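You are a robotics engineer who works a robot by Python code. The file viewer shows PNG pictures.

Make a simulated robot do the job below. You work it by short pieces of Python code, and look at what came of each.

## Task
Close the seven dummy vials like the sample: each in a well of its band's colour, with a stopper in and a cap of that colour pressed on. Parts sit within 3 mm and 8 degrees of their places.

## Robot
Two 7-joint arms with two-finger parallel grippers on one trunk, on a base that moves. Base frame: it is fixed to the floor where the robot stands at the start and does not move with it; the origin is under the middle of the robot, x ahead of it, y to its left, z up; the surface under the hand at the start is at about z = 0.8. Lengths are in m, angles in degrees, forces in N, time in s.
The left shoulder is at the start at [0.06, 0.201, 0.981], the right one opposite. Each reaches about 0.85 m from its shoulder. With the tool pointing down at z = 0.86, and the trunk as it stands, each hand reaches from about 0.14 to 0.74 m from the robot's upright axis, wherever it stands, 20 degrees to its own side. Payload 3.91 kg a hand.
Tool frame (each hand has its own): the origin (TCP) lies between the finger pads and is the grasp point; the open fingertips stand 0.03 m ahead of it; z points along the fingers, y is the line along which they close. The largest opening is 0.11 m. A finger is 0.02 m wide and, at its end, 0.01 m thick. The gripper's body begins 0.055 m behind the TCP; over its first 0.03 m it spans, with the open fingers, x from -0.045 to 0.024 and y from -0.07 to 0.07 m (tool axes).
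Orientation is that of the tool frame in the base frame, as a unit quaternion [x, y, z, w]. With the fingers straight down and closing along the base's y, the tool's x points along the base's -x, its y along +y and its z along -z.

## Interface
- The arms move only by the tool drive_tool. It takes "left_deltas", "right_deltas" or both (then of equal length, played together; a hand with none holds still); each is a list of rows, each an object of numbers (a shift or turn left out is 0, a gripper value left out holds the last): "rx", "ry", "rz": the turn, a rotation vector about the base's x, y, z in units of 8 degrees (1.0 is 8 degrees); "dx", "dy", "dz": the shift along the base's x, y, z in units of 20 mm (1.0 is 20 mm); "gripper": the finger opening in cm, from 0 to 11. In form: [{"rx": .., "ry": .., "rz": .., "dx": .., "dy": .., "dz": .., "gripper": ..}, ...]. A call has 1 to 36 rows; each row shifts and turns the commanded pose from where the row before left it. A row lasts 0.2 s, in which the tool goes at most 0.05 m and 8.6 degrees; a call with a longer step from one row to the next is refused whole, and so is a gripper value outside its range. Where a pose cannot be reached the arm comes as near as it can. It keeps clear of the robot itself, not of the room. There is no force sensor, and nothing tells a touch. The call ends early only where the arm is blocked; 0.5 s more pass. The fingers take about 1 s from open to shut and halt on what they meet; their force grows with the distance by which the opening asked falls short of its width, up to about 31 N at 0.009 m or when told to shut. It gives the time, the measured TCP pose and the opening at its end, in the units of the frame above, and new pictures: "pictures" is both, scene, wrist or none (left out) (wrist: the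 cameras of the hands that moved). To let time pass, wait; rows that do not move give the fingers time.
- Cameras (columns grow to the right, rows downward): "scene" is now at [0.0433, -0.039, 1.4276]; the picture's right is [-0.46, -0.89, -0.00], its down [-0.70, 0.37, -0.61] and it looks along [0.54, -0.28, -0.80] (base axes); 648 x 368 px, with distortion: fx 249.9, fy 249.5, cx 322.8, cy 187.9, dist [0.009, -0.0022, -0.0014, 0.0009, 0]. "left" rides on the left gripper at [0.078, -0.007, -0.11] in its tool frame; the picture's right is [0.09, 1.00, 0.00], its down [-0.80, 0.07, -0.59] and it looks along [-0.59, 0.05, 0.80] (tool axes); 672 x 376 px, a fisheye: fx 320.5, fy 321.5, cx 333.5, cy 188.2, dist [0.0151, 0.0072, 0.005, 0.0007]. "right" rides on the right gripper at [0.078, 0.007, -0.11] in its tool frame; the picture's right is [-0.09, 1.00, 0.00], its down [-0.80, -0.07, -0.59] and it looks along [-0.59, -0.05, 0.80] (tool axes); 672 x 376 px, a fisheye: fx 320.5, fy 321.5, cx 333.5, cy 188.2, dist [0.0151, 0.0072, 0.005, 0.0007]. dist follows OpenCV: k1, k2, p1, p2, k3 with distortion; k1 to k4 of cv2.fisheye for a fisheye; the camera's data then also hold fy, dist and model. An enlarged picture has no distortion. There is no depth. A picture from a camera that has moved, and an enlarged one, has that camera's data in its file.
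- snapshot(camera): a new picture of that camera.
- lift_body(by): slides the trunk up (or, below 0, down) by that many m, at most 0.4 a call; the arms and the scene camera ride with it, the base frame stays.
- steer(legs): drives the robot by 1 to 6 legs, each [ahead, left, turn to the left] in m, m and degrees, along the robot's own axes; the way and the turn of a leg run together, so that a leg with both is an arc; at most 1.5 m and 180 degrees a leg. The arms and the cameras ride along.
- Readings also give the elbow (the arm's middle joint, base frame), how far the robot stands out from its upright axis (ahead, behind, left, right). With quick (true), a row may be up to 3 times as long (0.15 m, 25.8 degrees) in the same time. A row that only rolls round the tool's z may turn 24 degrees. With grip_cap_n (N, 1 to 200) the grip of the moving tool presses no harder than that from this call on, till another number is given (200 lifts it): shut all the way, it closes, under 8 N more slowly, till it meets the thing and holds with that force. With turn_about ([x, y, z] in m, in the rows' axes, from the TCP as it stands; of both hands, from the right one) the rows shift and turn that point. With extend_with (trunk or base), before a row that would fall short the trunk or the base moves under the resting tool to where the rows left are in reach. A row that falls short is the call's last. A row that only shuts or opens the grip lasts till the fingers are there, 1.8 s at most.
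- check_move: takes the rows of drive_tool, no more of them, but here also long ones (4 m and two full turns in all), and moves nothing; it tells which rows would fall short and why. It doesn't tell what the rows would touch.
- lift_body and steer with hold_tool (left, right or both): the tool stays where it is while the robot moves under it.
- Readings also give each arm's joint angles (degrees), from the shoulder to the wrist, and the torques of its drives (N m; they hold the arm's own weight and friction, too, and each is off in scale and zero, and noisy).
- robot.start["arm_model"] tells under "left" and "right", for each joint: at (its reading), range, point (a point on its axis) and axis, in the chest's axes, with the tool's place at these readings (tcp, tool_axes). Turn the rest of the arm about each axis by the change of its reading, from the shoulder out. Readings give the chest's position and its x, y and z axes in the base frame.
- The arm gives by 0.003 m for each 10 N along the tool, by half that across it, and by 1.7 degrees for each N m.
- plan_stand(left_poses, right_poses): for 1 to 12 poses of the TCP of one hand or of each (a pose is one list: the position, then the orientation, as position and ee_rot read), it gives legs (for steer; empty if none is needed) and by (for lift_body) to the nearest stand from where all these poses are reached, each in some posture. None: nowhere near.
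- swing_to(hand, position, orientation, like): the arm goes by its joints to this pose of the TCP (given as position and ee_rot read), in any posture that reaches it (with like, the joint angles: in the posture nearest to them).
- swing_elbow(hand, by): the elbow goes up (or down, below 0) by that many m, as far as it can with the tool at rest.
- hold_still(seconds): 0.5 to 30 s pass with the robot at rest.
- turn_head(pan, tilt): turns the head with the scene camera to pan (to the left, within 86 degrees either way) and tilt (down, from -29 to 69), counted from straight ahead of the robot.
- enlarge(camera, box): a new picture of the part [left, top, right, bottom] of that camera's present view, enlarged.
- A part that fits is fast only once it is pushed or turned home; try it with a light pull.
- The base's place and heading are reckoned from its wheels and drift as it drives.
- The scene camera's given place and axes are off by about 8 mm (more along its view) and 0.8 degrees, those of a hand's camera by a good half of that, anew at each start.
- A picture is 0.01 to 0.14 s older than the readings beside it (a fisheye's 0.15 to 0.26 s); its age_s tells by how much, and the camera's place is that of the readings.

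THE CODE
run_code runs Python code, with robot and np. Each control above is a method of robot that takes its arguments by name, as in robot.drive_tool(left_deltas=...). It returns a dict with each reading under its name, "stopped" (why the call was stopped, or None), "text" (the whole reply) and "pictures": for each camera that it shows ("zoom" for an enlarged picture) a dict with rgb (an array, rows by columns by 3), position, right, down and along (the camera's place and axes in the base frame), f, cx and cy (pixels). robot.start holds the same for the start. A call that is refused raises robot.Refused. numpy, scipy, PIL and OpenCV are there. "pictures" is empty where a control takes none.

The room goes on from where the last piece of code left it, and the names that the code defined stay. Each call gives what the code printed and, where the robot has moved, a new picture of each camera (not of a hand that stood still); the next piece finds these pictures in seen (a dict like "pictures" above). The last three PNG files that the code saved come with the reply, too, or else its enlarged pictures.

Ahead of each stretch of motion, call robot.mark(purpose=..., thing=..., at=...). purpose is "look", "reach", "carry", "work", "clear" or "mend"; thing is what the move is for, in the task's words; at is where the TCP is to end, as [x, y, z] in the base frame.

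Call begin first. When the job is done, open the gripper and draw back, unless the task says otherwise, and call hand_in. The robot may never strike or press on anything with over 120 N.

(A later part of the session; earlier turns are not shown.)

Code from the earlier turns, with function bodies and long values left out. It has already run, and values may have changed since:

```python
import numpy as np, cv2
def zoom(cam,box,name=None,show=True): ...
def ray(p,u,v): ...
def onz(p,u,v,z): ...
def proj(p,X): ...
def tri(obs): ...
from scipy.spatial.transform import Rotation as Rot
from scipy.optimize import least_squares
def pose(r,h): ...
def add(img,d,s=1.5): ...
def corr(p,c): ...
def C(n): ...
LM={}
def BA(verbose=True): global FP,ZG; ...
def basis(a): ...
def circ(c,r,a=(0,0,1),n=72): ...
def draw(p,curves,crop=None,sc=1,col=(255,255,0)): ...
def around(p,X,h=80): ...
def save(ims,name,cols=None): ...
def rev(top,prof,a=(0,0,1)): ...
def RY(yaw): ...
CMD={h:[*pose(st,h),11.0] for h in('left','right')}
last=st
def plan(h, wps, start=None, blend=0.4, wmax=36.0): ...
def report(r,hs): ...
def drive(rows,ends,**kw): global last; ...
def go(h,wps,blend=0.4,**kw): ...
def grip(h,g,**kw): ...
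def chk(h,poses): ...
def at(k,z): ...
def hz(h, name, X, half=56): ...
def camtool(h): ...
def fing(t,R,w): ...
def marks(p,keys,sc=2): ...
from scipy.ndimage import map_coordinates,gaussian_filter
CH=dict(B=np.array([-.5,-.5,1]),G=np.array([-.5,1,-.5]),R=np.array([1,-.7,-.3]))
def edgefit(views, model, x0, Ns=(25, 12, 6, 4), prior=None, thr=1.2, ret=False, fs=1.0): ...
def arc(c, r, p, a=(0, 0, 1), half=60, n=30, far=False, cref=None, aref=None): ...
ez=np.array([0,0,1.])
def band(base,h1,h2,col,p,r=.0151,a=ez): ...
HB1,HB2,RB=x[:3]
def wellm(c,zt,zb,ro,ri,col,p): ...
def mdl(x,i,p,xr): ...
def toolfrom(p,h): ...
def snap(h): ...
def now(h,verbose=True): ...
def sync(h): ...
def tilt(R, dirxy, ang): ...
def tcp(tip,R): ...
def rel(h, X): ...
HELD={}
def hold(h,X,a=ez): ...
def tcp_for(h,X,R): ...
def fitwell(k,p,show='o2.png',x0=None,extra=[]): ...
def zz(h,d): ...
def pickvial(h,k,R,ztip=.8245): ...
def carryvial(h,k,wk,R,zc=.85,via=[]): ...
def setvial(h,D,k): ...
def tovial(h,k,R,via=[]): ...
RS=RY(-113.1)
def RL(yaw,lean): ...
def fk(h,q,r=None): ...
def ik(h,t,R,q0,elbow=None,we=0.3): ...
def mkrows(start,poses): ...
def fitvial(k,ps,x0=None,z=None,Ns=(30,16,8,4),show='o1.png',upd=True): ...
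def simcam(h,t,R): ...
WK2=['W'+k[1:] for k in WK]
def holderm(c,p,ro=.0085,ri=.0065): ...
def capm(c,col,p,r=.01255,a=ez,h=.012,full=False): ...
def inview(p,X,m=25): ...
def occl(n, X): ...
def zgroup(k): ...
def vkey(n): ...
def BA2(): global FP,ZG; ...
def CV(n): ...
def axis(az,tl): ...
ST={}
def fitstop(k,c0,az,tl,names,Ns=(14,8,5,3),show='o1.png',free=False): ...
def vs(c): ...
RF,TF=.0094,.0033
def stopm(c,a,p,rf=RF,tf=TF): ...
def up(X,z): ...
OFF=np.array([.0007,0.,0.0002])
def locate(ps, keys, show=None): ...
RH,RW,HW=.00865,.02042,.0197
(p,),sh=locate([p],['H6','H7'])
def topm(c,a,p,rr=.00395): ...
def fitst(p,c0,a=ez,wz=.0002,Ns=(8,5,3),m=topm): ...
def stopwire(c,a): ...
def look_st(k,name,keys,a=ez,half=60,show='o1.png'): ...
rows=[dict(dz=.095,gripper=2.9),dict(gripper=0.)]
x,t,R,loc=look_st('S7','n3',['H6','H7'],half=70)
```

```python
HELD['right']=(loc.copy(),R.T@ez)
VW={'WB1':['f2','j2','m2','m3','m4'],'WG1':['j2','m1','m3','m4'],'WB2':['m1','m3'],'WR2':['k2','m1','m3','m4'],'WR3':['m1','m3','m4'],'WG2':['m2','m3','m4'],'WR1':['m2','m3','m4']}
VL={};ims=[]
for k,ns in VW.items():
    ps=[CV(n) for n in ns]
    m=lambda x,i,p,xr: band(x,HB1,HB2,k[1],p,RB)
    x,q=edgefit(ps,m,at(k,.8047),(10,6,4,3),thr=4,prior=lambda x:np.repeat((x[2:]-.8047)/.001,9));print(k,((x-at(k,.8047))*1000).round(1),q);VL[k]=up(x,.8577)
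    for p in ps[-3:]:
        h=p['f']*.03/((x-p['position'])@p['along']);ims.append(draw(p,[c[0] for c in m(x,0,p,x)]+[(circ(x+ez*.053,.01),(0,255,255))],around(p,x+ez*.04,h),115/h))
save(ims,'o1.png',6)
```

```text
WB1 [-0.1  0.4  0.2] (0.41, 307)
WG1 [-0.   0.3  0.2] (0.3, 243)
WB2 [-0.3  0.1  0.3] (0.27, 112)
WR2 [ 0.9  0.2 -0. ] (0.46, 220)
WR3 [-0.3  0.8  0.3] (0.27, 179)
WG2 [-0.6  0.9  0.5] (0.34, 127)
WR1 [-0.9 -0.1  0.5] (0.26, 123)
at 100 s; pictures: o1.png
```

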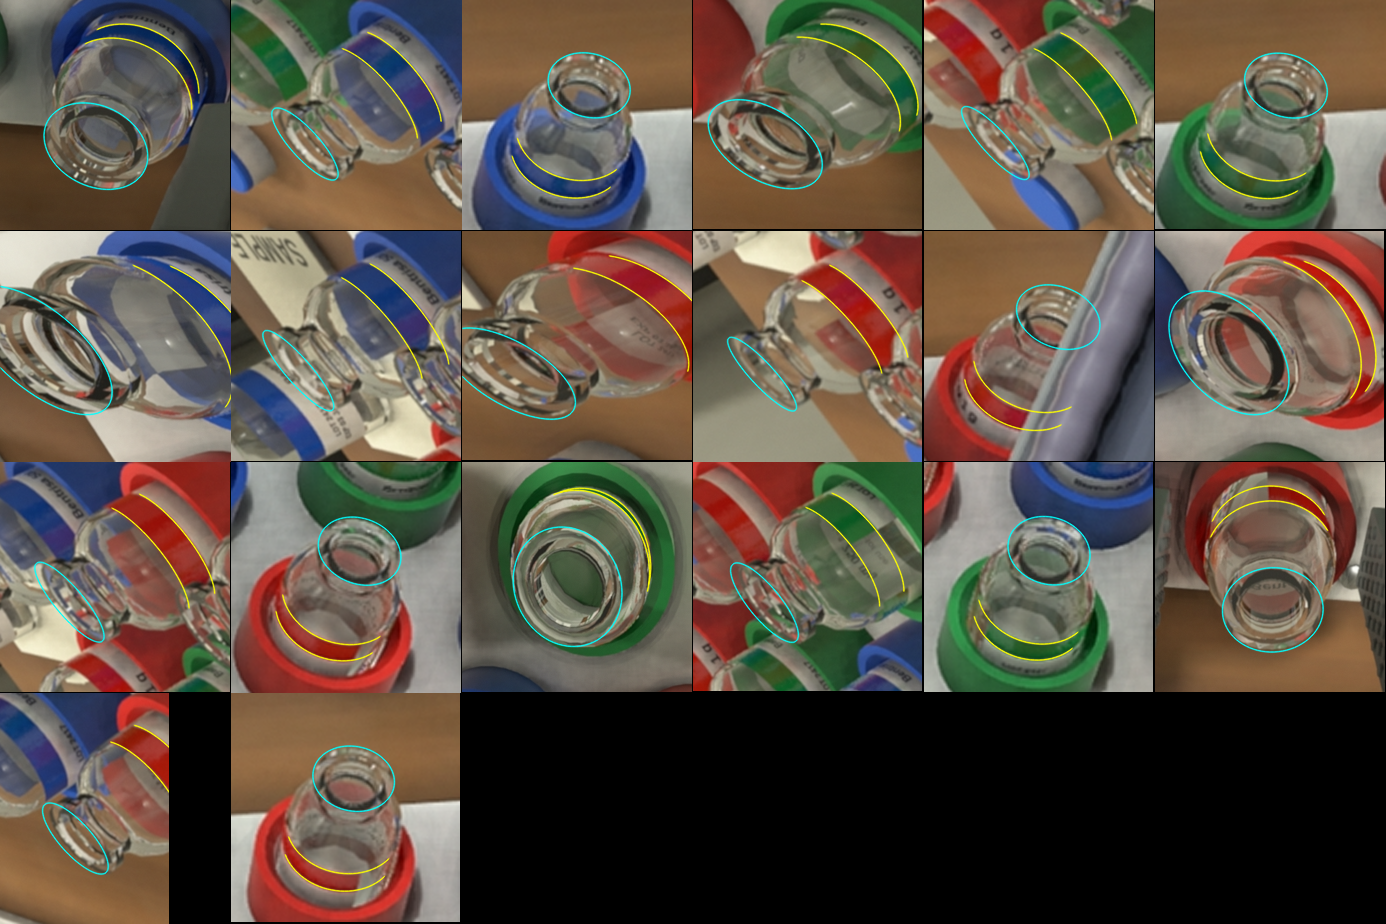

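```python
ZL=.8577
def carry_to(k,R,gap,thing,hgt=.0105,lift=.03,via=[]):
    c0=CMD['right'][0];X=up(VL[k],ZL+hgt+gap)-OFF
    robot.mark(purpose='carry',thing=thing,at=tcp_for('right',up(VL[k],ZL+.0033),R).tolist())
    e=tcp_for('right',X,R);d=e-c0;d[2]=0;d/=np.linalg.norm(d)
    go('right',[(c0+[0,0,lift],None,None,.1)]+via+[(e+[0,0,.016]-d*.03,R,None,.16),(e+[0,0,.012],R,None,.1),(e,R,None,.05)])
def look_ins(k,name,a=None,half=75,keys=None,obj='st'):
    t,R=toolfrom(snap('right'),'right')
    p=hz('right',name,up(VL[k],.85),half);(p,),sh=locate([p],keys or [k]);t=t+sh
    a=R@HELD['right'][1];x0=t+R@HELD['right'][0]
    x=fitst(p,x0,a)
    v,q=edgefit([p],lambda x,i,p,xr: band(up(x,.8049),HB1,HB2,k[1],p,RB),VL[k][:2],(8,5,3),thr=4);print('vial by band',(v-VL[k][:2])*1000,q)
    print('tcp-cmd',(t-CMD['right'][0])*1000,'axis',a,'plug tip - mouth',(x-a*.0105-VL[k])*1000)
    lip=[(circ(VL[k],.01),(0,255,0)),(circ(VL[k],.0063),(0,255,0))]
    pl=hz('left',name+'L',up(VL[k],.855),30);(pl,),_=locate([pl],[k])
    save([draw(p,stopwire(x,a)+lip+[circ(LM[k],RW)],sc=1.),draw(pl,stopwire(x,a)+lip,sc=1.)],'o1.png')
    return x,a,t,R
carry_to('WR2',RS,.005,'stopper')
x,a,t,R=look_ins('WR2','p1')
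```

```text
right t=103.0 pos [ 0.2908 -0.4991  0.8985] err mm [0.4 0.3 1.2] rot err [0.1  0.06 0.  ] w 0.0181 q [-18.9, 23.0, -81.5, 105.3, 15.4, 54.0, 47.6] tau [-2.42, -4.96, -1.46, -5.19, 0.04, -0.02, 0.02]
camera shift [0.42 1.94 3.22] (1.65, 44)
stopper [ 0.292  -0.4961  0.8772] [0.   0.09 0.18] (0.47, 122)
vial by band [1.3485 0.2121] (1.71, 18)
tcp-cmd [1.3816 2.9741 3.981 ] axis [ 0.0002 -0.0014  1.    ] plug tip - mouth [0.5821 3.1307 8.9639]
camera shift [ 0.7   0.14 -1.96] (1.36, 52)
at 103 s; pictures: scene, right, o1.png
```

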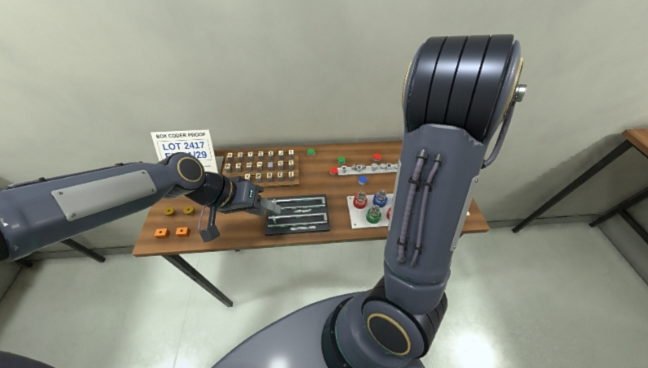

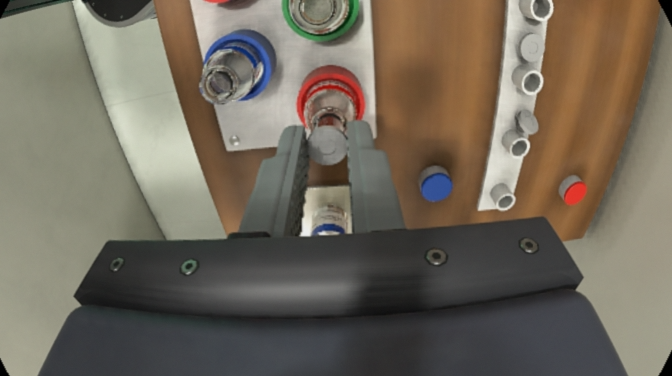

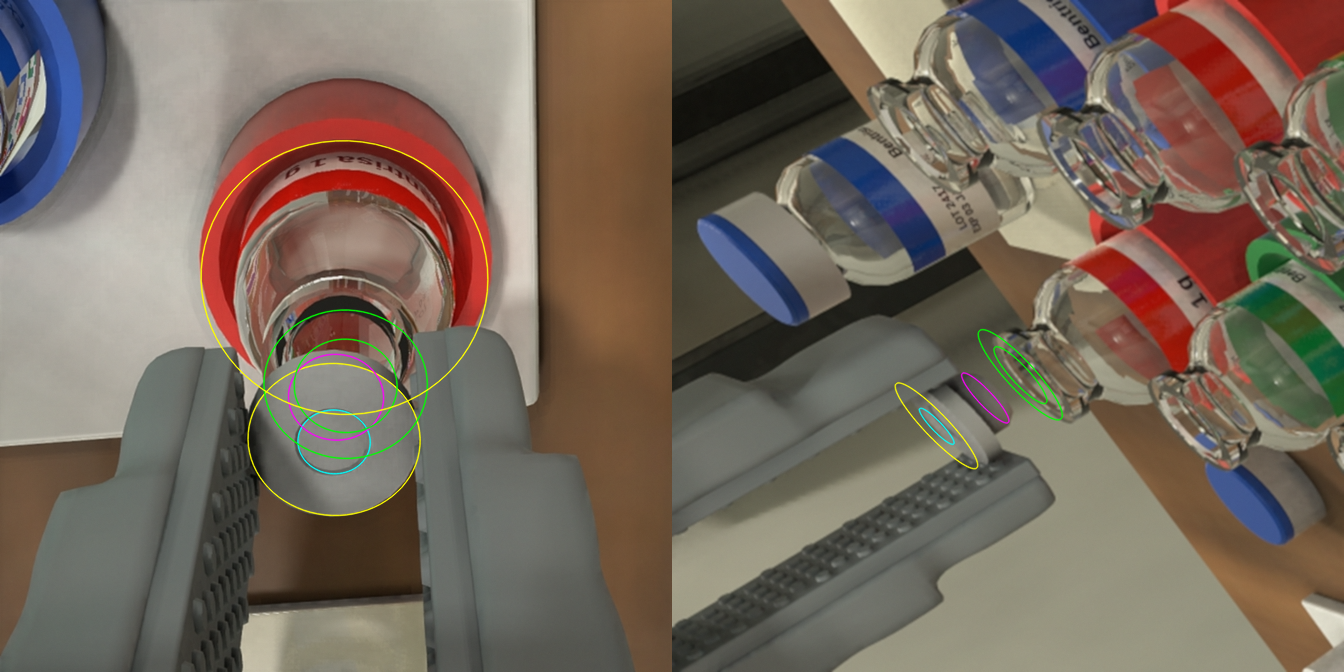

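```python
def locate(ps,keys,x0=None,N0=None,rot=False):
    def mk(stage):
        def m(x,i,p,xr):
            o=[]
            for k in keys:
                X=LM[k]-x[:3]
                if not inview(p,LM[k],-20): continue
                if k[0]=='H': o+=holderm(X,p,RH,.0065)[:1]
                else:
                    P,rad=arc(X-[0,0,HW],RW,p,half=80,n=40);o.append((P,P-rad*.001,CH[k[1]]))
                    if stage: P,rad=arc(X,RW,p,half=110,n=40);o.append((P,P-rad*.001,None))
            return o
        return m
    s=max(p['f']/np.linalg.norm(LM[keys[0]]-p['position'])/1000 for p in ps)
    pr=lambda x:np.repeat(x/.0008/2,4)
    x,q=edgefit(ps,mk(0),np.zeros(3) if x0 is None else x0,Ns=(int(3*s)+3,int(1.2*s)+2),prior=pr,thr=2)
    x,q=edgefit(ps,mk(1),x,Ns=(int(.6*s)+2,3),prior=pr,thr=1.5)
    print('camera shift',(x*1000).round(2),q);out=[]
    for p in ps: p=dict(p);p['position']=p['position']+x;out.append(p)
    return out,x
HK=['H1','H2','H4','H5','H6','H7']
def wellwire(p): return [c for k in WK2 for c in(circ(LM[k],RW),arc(LM[k]-[0,0,HW],RW,p,half=80)[0])]
def wide(h,name,box):
    zz(h,{name:box});return C(name)
def fitst2(ps,x0,a,wz=.0003):
    return fitst(ps,x0,a,wz)
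def look_ins(k,name,half=75,wb=[170,0,490,240],obj='st'):
    t,R=toolfrom(snap('right'),'right')
    p=hz('right',name,up(VL[k],.85),half);pw=wide('right',name+'w',wb)
    (p,pw),sh=locate([p,pw],[k]+[j for j in WK2 if j!=k]);t=t+sh
    a=R@HELD['right'][1];x0=t+R@HELD['right'][0]
    x=fitst(p,x0,a)
    v,q=edgefit([p],lambda x,i,p,xr: band(up(x,.8049),HB1,HB2,k[1],p,RB),VL[k][:2],(8,5,3),thr=4);print('vial by band',(v-VL[k][:2])*1000,q)
    print('tcp-cmd',(t-CMD['right'][0])*1000,'axis',a,'plug tip - mouth',(x-a*.0105-VL[k])*1000)
    lip=[(circ(VL[k],.01),(0,255,0)),(circ(VL[k],.0063),(0,255,0))]
    pl=hz('left',name+'L',up(VL[k],.855),28);plw=wide('left',name+'Lw',[115,30,245,140]);(plw,pl),_=locate([plw,pl],WK2)
    save([draw(p,stopwire(x,a)+lip+wellwire(p),sc=1.),draw(pl,stopwire(x,a)+lip,around(pl,VL[k]+[0,0,.004],170),sc=1.97),draw(pw,wellwire(pw)),draw(plw,wellwire(plw))],'o1.png',2)
    return x,a,t,R
x,a,t,R=look_ins('WR2','p1')
```

```text
camera shift [ -1.31  -0.86 -17.69] (0.5, 340)
stopper [ 0.2902 -0.499   0.8562] [0.   0.08 0.18] (0.45, 123)
vial by band [0.8594 1.1026] (0.77, 8)
tcp-cmd [ -0.3404   0.1725 -16.9323] axis [ 0.0002 -0.0014  1.    ] plug tip - mouth [ -1.1437   0.3239 -11.9526]
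camera shift [-1.4   1.3  -0.61] (0.4, 529)
at 103 s; pictures: o1.png
```

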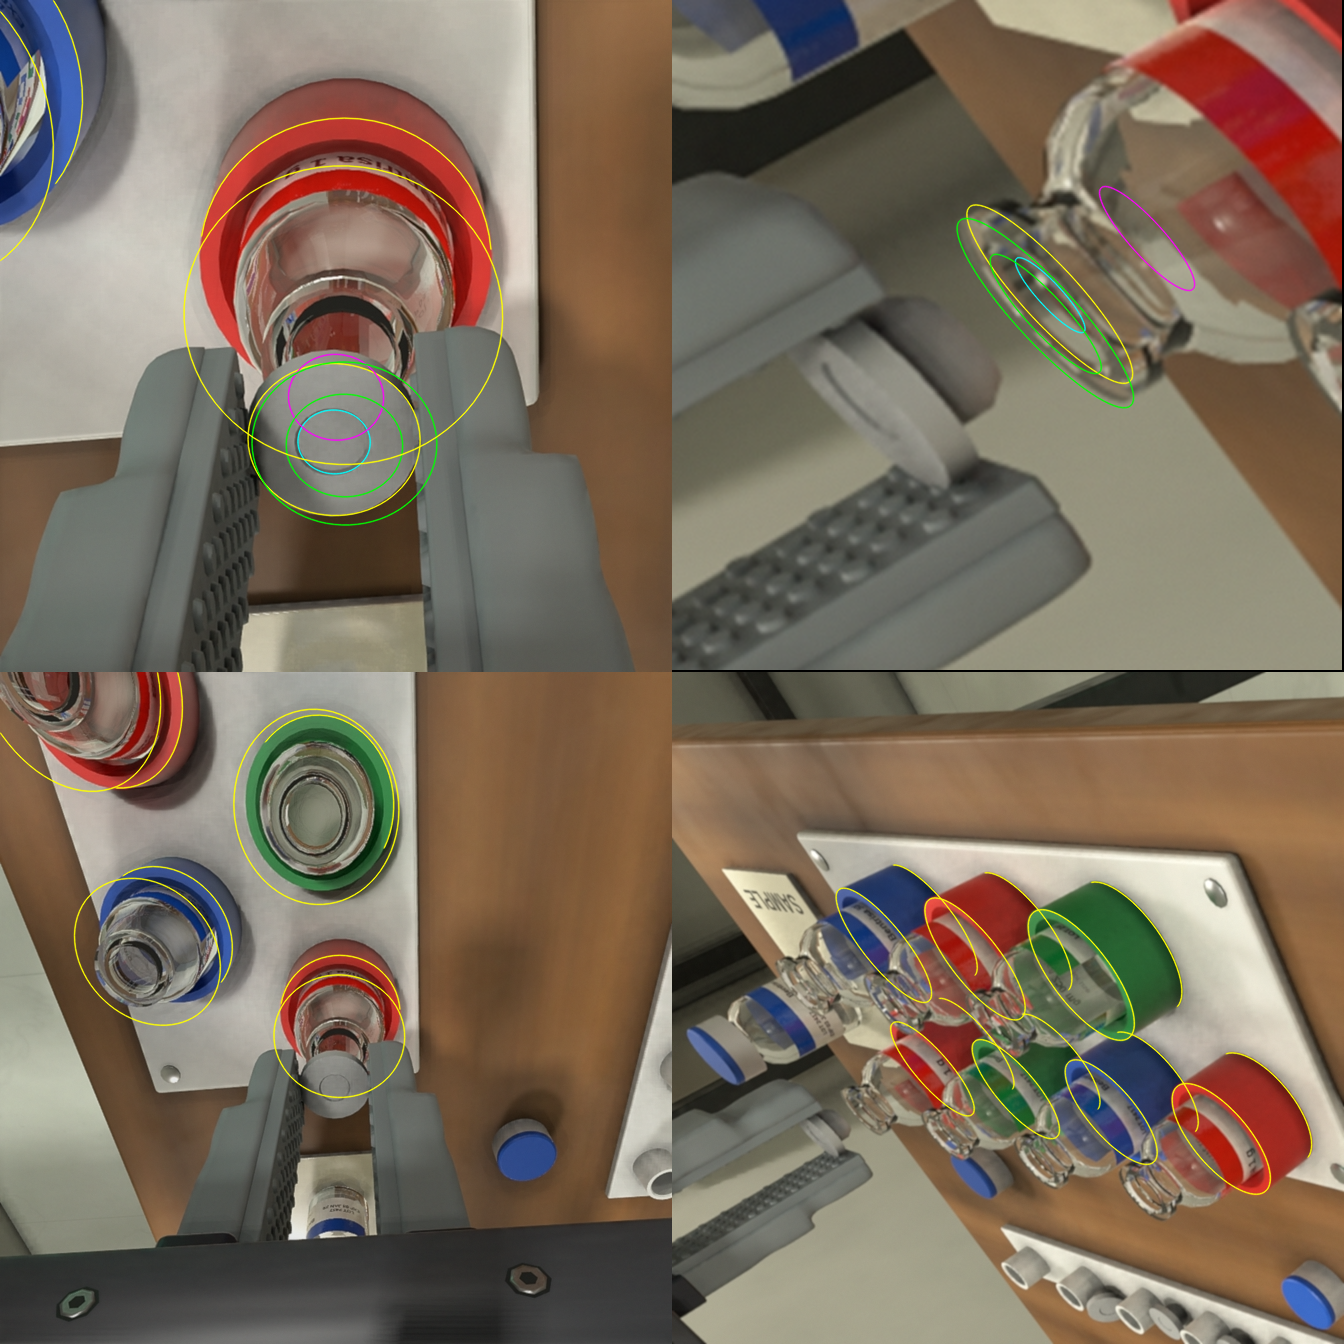

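```python
def edgefit(views,model,x0,Ns=(25,12,6,4),prior=None,thr=1.2,fs=1.0):
    x=np.array(x0,float);ims=[gaussian_filter(p['rgb'].astype(float),(1,1,0)) for p in views]
    for N0 in Ns:
        M=[];xr=x.copy()
        for i,p in enumerate(views):
            H,W=ims[i].shape[:2];N=max(int(round(N0*p.get('ns',1))),3)
            for j,(P,Pin,ch) in enumerate(model(x,i,p,xr)):
                if len(P)<3: continue
                uv=proj(p,P);tg=np.gradient(uv,axis=0);n=np.stack([-tg[:,1],tg[:,0]],1);n/=np.linalg.norm(n,axis=1,keepdims=True)+1e-9
                n*=np.sign(((proj(p,Pin)-uv)*n).sum(1))[:,None]
                s=np.arange(-N-1,N+1.01,.5);xy=uv[:,None]+s[None,:,None]*n[:,None]
                pr=np.stack([map_coordinates(ims[i][...,c],[xy[...,1],xy[...,0]],order=1,mode='nearest') for c in range(3)],-1)
                g=np.gradient(pr,axis=1)*2
                g=np.linalg.norm(g,axis=2) if ch is None else g@ch
                gw=g*np.exp(-.5*(s/(N*1.0))**2);k=gw[:,1:-1].argmax(1)+1;ar=np.arange(len(k))
                a,b,c=g[ar,k-1],g[ar,k],g[ar,k+1];off=np.clip(.5*(a-c)/np.minimum(a-2*b+c,-1e-6),-1,1)
                ok=(b>thr)&(k>1)&(k<len(s)-2)&(uv[:,0]>3)&(uv[:,0]<W-3)&(uv[:,1]>3)&(uv[:,1]<H-3)
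                if 'mask' in p: ok&=p['mask'][np.clip(uv[:,1].astype(int),0,H-1),np.clip(uv[:,0].astype(int),0,W-1)]
                M.append((i,j,ok,uv+(s[k]+off*.5)[:,None]*n,n))
        f=max(N0/5,fs)
        def raw(x):
            cs={i:model(x,i,views[i],xr) for i in {m[0] for m in M}}
            return np.concatenate([((proj(views[i],cs[i][j][0])-e)*n).sum(1)[ok] for i,j,ok,e,n in M])
        def res(x):
            r=raw(x);r=np.sign(r)*np.sqrt(np.log1p((r/f)**2))
            return r if prior is None else np.concatenate([r,prior(x)])
        x=least_squares(res,x,x_scale='jac').x
    r=raw(x);return x,(round(float(np.median(np.abs(r))),2) if len(r) else 9,len(r))
def locate(ps,keys,x0=None):
    def mk(stage):
        def m(x,i,p,xr):
            o=[]
            for k in keys:
                X=LM[k]-x[:3]
                if not inview(p,LM[k],-20): continue
                if k[0]=='H': o+=holderm(X,p,RH,.0065)[:1]
                else:
                    P,rad=arc(X,RW,p,half=125,n=50);o.append((P,P-rad*.001,CH[k[1]]))
                    if stage: P,rad=arc(X-[0,0,HW],RW,p,half=65,n=25);o.append((P,P-rad*.001,None))
            return o
        return m
    ps=[dict(p,ns=p['f']/np.linalg.norm(LM[keys[0]]-p['position'])/8000) for p in ps]
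    pr=lambda x:x/.0008*1.5
    x,q=edgefit(ps,mk(0),np.zeros(3) if x0 is None else x0,Ns=(18,8),prior=pr,thr=2)
    x,q=edgefit(ps,mk(1),x,Ns=(5,3),prior=pr,thr=1.5)
    print('camera shift',(x*1000).round(2),q)
    return [dict(p,position=p['position']+x,ns=1) for p in ps],x
def fitst(p,c0,a=ez,wz=.0003,Ns=(8,5,3),m=topm):
    c0=np.array(c0);x,q=edgefit(p if isinstance(p,list) else [p],lambda x,i,p,xr: m(x,a,p),c0,Ns=Ns,thr=.6,prior=lambda x:(x[2:]-c0[2])/wz*2)
    print('stopper',x,((x-c0)*1000).round(2),q);return x
x,a,t,R=look_ins('WR2','p1')
```

```text
camera shift [-1.34 -0.92  1.74] (0.29, 333)
stopper [ 0.2902 -0.4991  0.8756] [-0.02  0.05  0.11] (0.78, 97)
vial by band [-0.4144  0.5892] (0.36, 60)
tcp-cmd [-0.3768  0.113   2.4935] axis [ 0.0002 -0.0014  1.    ] plug tip - mouth [-1.196   0.2294  7.4021]
camera shift [-1.43  0.42 -0.88] (0.46, 540)
at 103 s; pictures: o1.png
```

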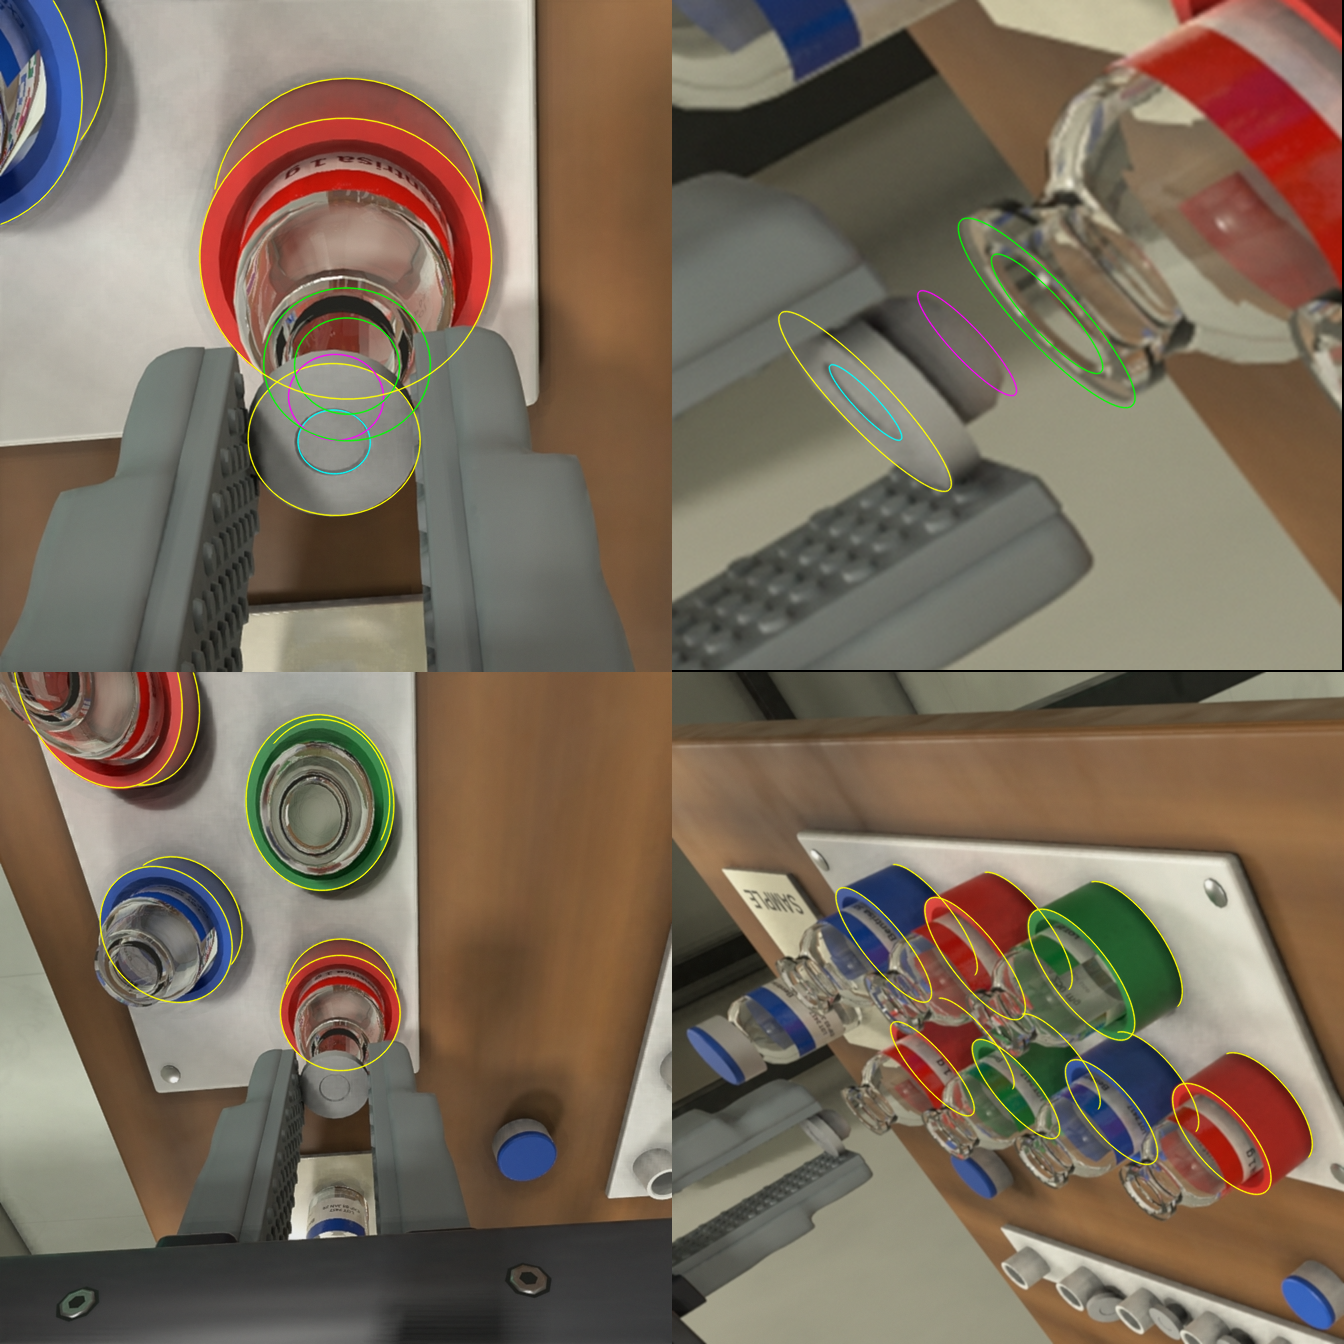

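```python
c0=CMD['right'][0]+[.0009,0,0]
go('right',[(c0+[0,0,-.004],RS,None,.02),(c0+[0,0,-.011],RS,None,.015)])
x,a,t,R=look_ins('WR2','p2')
```

```text
right t=104.5 pos [ 0.2924 -0.4981  0.889 ] err mm [1.1 1.3 2.7] rot err [0. 0. 0.] w 0.0181 q [-16.5, 23.9, -79.3, 106.0, 16.6, 52.3, 46.7] tau [-1.59, -4.31, -1.05, -4.53, 0.12, 0.0, 0.0]
camera shift [0.29 0.59 1.02] (0.24, 318)
stopper [ 0.2917 -0.4984  0.8641] [-0.03  0.07  0.11] (0.83, 98)
vial by band [-0.4392  0.6403] (0.38, 60)
tcp-cmd [0.2556 0.837  2.0239] axis [-0.0003  0.0024  1.    ] plug tip - mouth [ 0.3369  0.8442 -4.0666]
camera shift [-1.4   0.37 -0.96] (0.45, 541)
at 105 s; pictures: scene, right, o1.png
```

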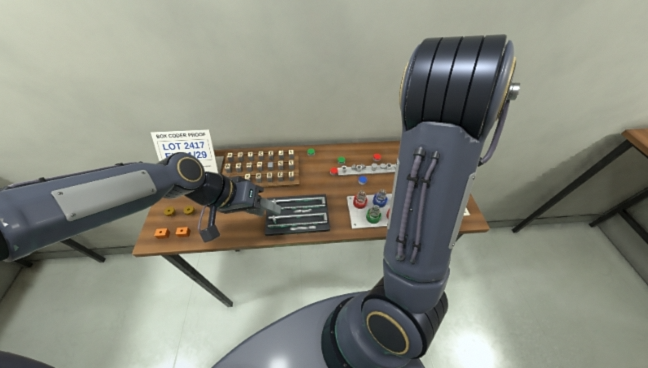

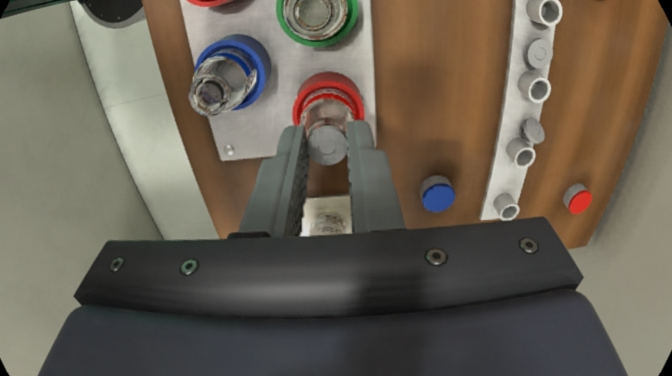

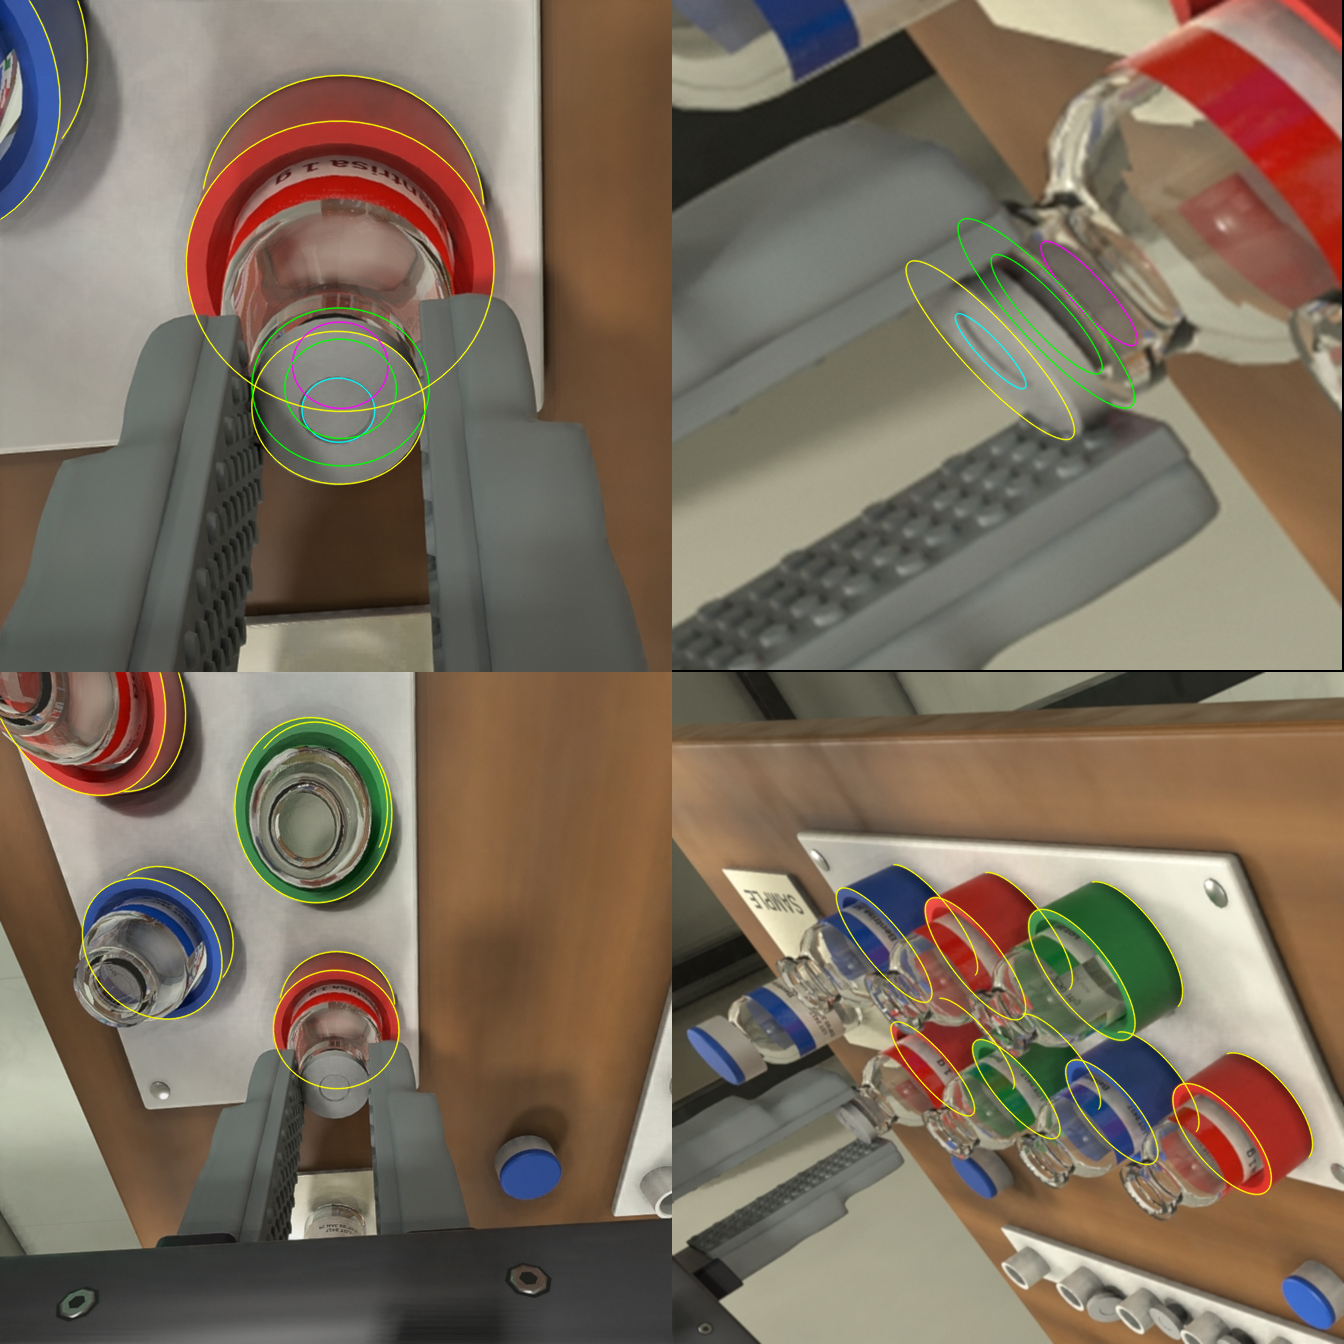

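```python
robot.mark(purpose='clear',thing='stopper',at=CMD['right'][0].tolist())
grip('right',2.9)
def look_seat(k,name,z0,a=ez):
    p=hz('right',name,up(VL[k],.85),75);pw=wide('right',name+'w',[170,0,490,240])
    (p,pw),sh=locate([p,pw],[k]+[j for j in WK2 if j!=k])
    pl=hz('left',name+'L',up(VL[k],.855),28);plw=wide('left',name+'Lw',[115,30,245,140]);(plw,pl),_=locate([plw,pl],WK2)
    x=fitst([p,pl],up(VL[k],z0),ez,wz=.003,Ns=(14,8,4));print('top above lip',(x-VL[k])*1000)
    lip=[(circ(VL[k],.01),(0,255,0))]
    save([draw(p,stopwire(x,ez)[:2],sc=1.),draw(pl,stopwire(x,ez)[:1],around(pl,VL[k]+[0,0,.002],130),sc=2.58)],'o1.png')
    return x
x=look_seat('WR2','p3',ZL+.0035)
```

```text
right t=105.3 pos [ 0.2914 -0.498   0.8871] err mm [0.1 1.4 0.8] rot err [-0.06 -0.32 -0.16] w 0.0288 q [-16.5, 23.7, -79.3, 106.3, 16.7, 51.8, 46.6] tau [-2.44, -5.59, -1.52, -4.79, -0.01, -0.04, 0.05]
camera shift [-0.29  0.5   0.45] (0.25, 331)
camera shift [-1.37  0.46 -1.04] (0.48, 546)
stopper [ 0.2918 -0.5     0.8609] [ 0.4  -0.71 -0.31] (0.67, 197)
top above lip [ 0.3952 -0.7064  3.1898]
at 105 s; pictures: scene, right, o1.png
```

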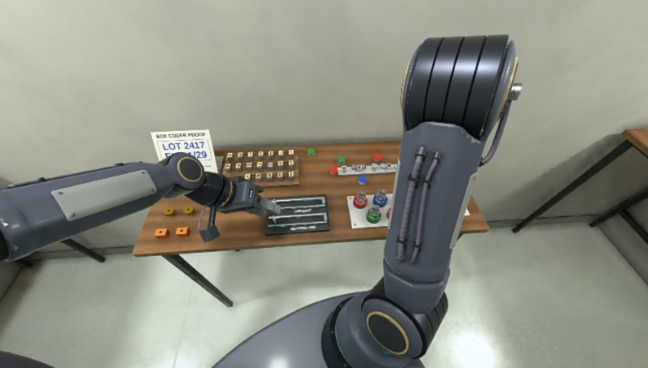

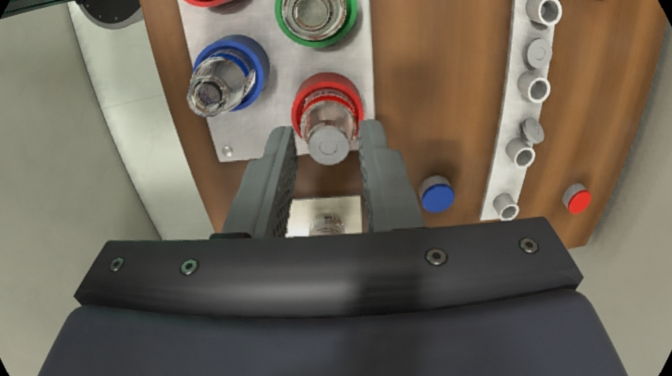

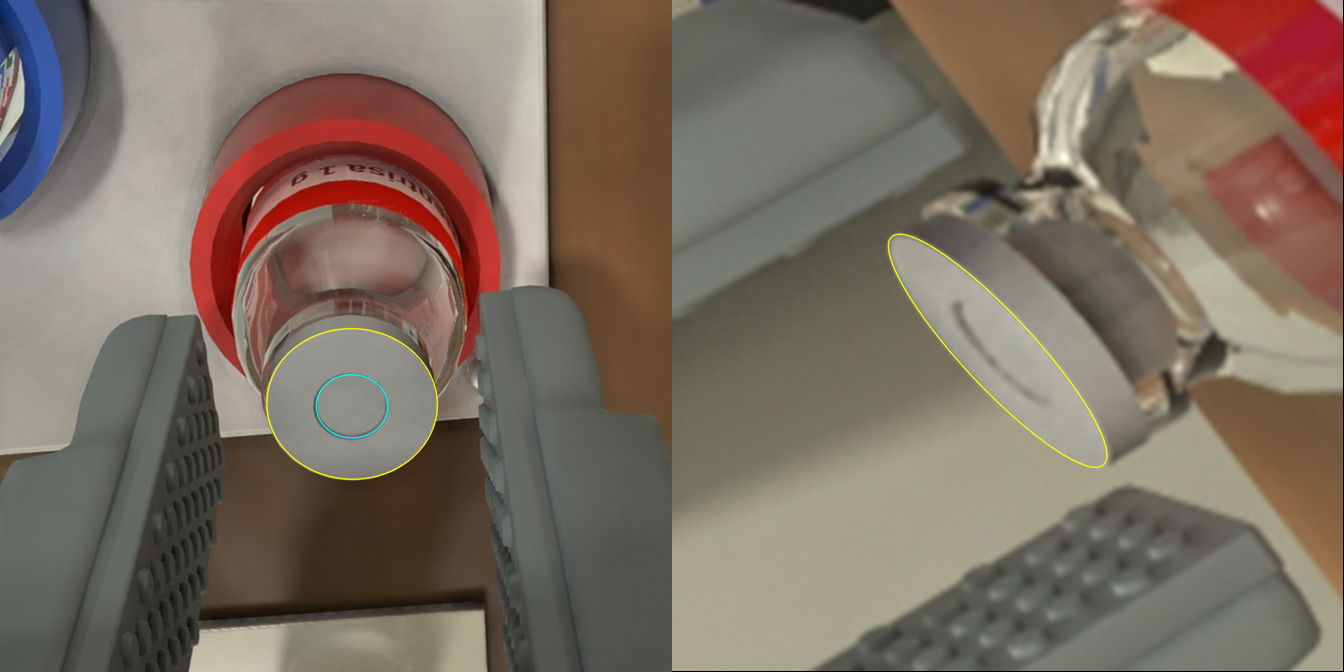

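```python
def tiltgrasp(k,yaw,beta,d=.0025,o=.0055):
    c,a,az,tl=ST[k];e=np.array([np.cos(np.radians(az)),np.sin(np.radians(az)),0.])
    R=tilt(RY(yaw),e,beta);xe=R[:,0]*np.sign(R[:,0]@e)
    tip=c-a*TF/2+R[:,2]*d+xe*o
    return tcp(tip,R),R
def upright(R,a,yaw):
    # tool orientation that makes the held axis a vertical, closing axis as for RY(yaw)
    v=np.cross(a,ez);R2=Rot.from_rotvec(v/np.linalg.norm(v)*np.arccos(a@ez)).as_matrix()@R
    y0=RY(yaw)[:,1];ang=np.arctan2(np.cross(R2[:,1],y0)[2],R2[:2,1]@y0[:2])
    return Rot.from_rotvec(ez*ang).as_matrix()@R2
for k,yw,wk in(('S6',ST['S6'][2]-180,'WB1'),('S1',ST['S1'][2]-180,'WR1'),('S2',ST['S2'][2],'WG1')):
    t1,R1=tiltgrasp(k,yw,15);R2=upright(R1,ST[k][1],-113);t2=tcp(up(VL[wk],.86),R2);print(k,R2[:,2])
    chk('right',[(CMD['right'][0]+[0,0,.03],RS),(t1+[0,0,.04],R1),(t1,R1),(t1+[0,0,.07],R1),(t2+[0,0,.03],R2),(t2,R2)])
def to_stopper(k,keys,via=[]):
    c=ST[k][0]-OFF;c0=CMD['right'][0];e=up(c,c[2]+.041);d=e-c0;d[2]=0;d/=np.linalg.norm(d)
    robot.mark(purpose='reach',thing='stopper',at=up(c,c[2]+.0253).tolist())
    far=[(up(c0+d*.05,.912),None,None,.16)]
    go('right',[(up(c0,.908),None,None,.09)]+far+via+[(e+[0,0,.022],RS,2.9,.17),(e,RS,None,.07)])
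    return look_st(k,k+'_h',keys,half=70)
x,t,R,loc=to_stopper('S5',['H4','H5'])
```

```text
S6 [ 0.2501  0.5893 -0.7682]
every row is in reach
S1 [ 0.2511  0.5916 -0.7661]
every row is in reach
S2 [-0.2433 -0.5732 -0.7824]
every row is in reach
right t=107.7 pos [ 0.4262 -0.52    0.8555] err mm [0.5 1.5 0.5] rot err [-0.03 -0.16 -0.16] w 0.0288 q [-1.2, 43.0, -64.1, 82.4, 29.1, 60.5, 52.3] tau [-4.16, -12.55, -2.52, -4.56, 0.1, -0.1, 0.0]
camera shift [1.31 0.35 0.5 ] (0.57, 100)
stopper [ 0.4265 -0.5213  0.8144] [0.19 0.23 0.2 ] (0.48, 100)
in tool [ 0.4135  0.0077 41.9101] tcp-cmd [ 0.6826 -0.0637  1.3061]
at 108 s; pictures: scene, right, o1.png
```

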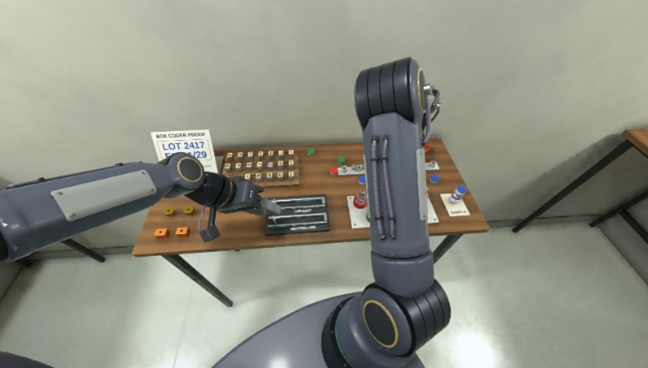

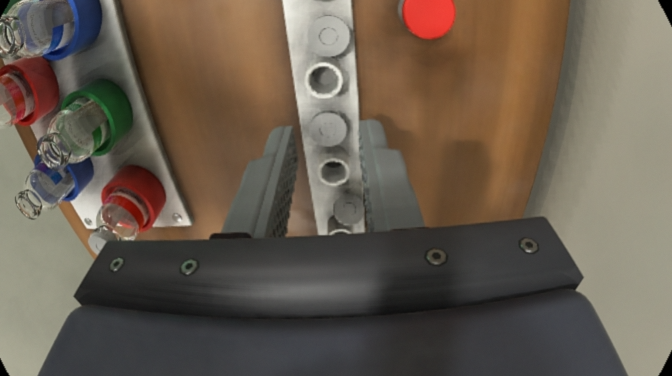

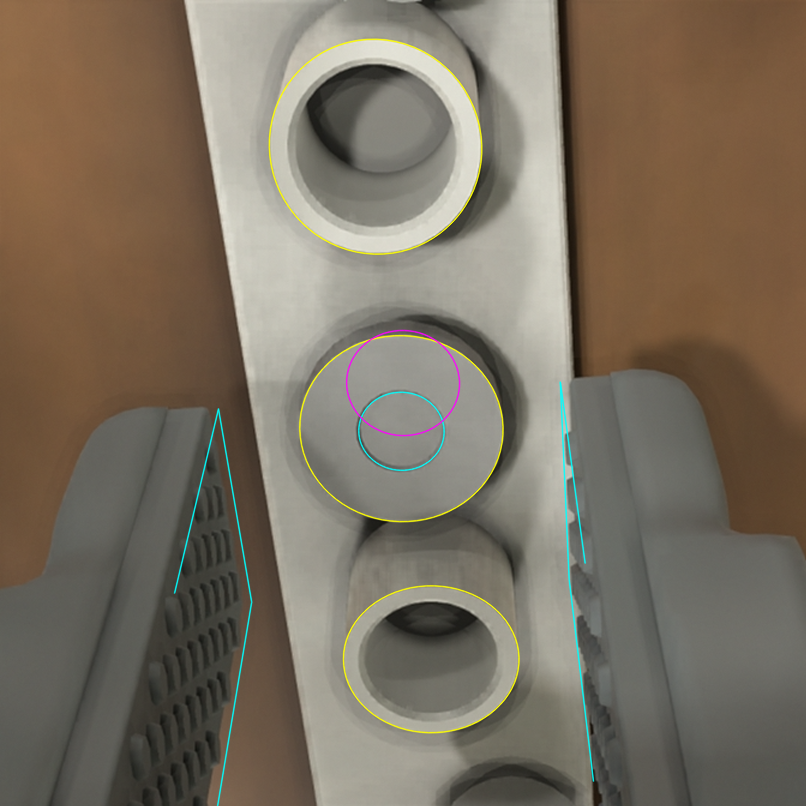

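```python
OFF=np.array([.0004,.0002,.0003])
def pick_up(k,keys,x):
    e=up(x,ST[k][0][2]+.0255)-OFF*[1,1,0]
    go('right',[(e,RS,None,.04)]);grip('right',0,grip_cap_n=12)
    x,t,R,loc=look_st(k,k+'_g',keys,half=70,show='og.png');HELD['right']=(loc.copy(),R.T@ez)
    assert .0172<last['right_width']<.0195 and 23<loc[2]*1000<27.5
pick_up('S5',['H4','H5'],x)
carry_to('WB2',RS,.003,'stopper',lift=.045,via=[(up(CMD['right'][0]+[-.05,.02,0],.915),None,None,.16)])
x,a,t,R=look_ins('WB2','q1')
```

```text
right t=109.0 pos [ 0.4268 -0.5204  0.8411] err mm [0.7 1.1 1.4] rot err [-0.03 -0.16 -0.16] w 0.0288 q [0.1, 44.2, -62.8, 82.8, 30.1, 58.7, 51.7] tau [-3.93, -12.61, -2.37, -4.89, 0.13, -0.1, -0.02]
right t=110.3 pos [ 0.4272 -0.5206  0.8407] err mm [1.1 0.9 1. ] rot err [ 0.    0.   -0.16] w 0.0177 q [0.2, 44.4, -62.7, 82.5, 30.1, 59.0, 51.9] tau [-4.38, -12.88, -2.7, -4.79, 0.05, -0.02, 0.05]
camera shift [ 0.35 -1.88 -0.57] (0.7, 90)
stopper [ 0.4261 -0.5225  0.8142] [-0.21 -1.02 -0.03] (1.15, 84)
in tool [-0.9027 -0.3451 25.537 ] tcp-cmd [ 0.7376 -0.3591  0.0051]
right t=113.3 pos [ 0.2551 -0.4497  0.8975] err mm [0.9 1.2 1.1] rot err [ 0.    0.   -0.16] w 0.0177 q [-42.3, 18.9, -100.8, 117.6, 10.1, 49.2, 51.5] tau [-1.43, -0.28, -0.69, -5.02, -0.01, -0.09, -0.01]
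camera shift [-0.43  1.15  2.62] (0.3, 358)
stopper [ 0.2534 -0.4512  0.8726] [-0.12 -0.08 -0.01] (1.12, 93)
vial by band [0.0065 0.1249] (0.38, 60)
tcp-cmd [0.0356 0.4672 1.7388] axis [-0.0009 -0.0026  1.    ] plug tip - mouth [-0.5111  0.2859  4.4239]
camera shift [-1.42  0.47 -0.85] (0.41, 517)
at 113 s; pictures: scene, right, og.png, o1.png
```

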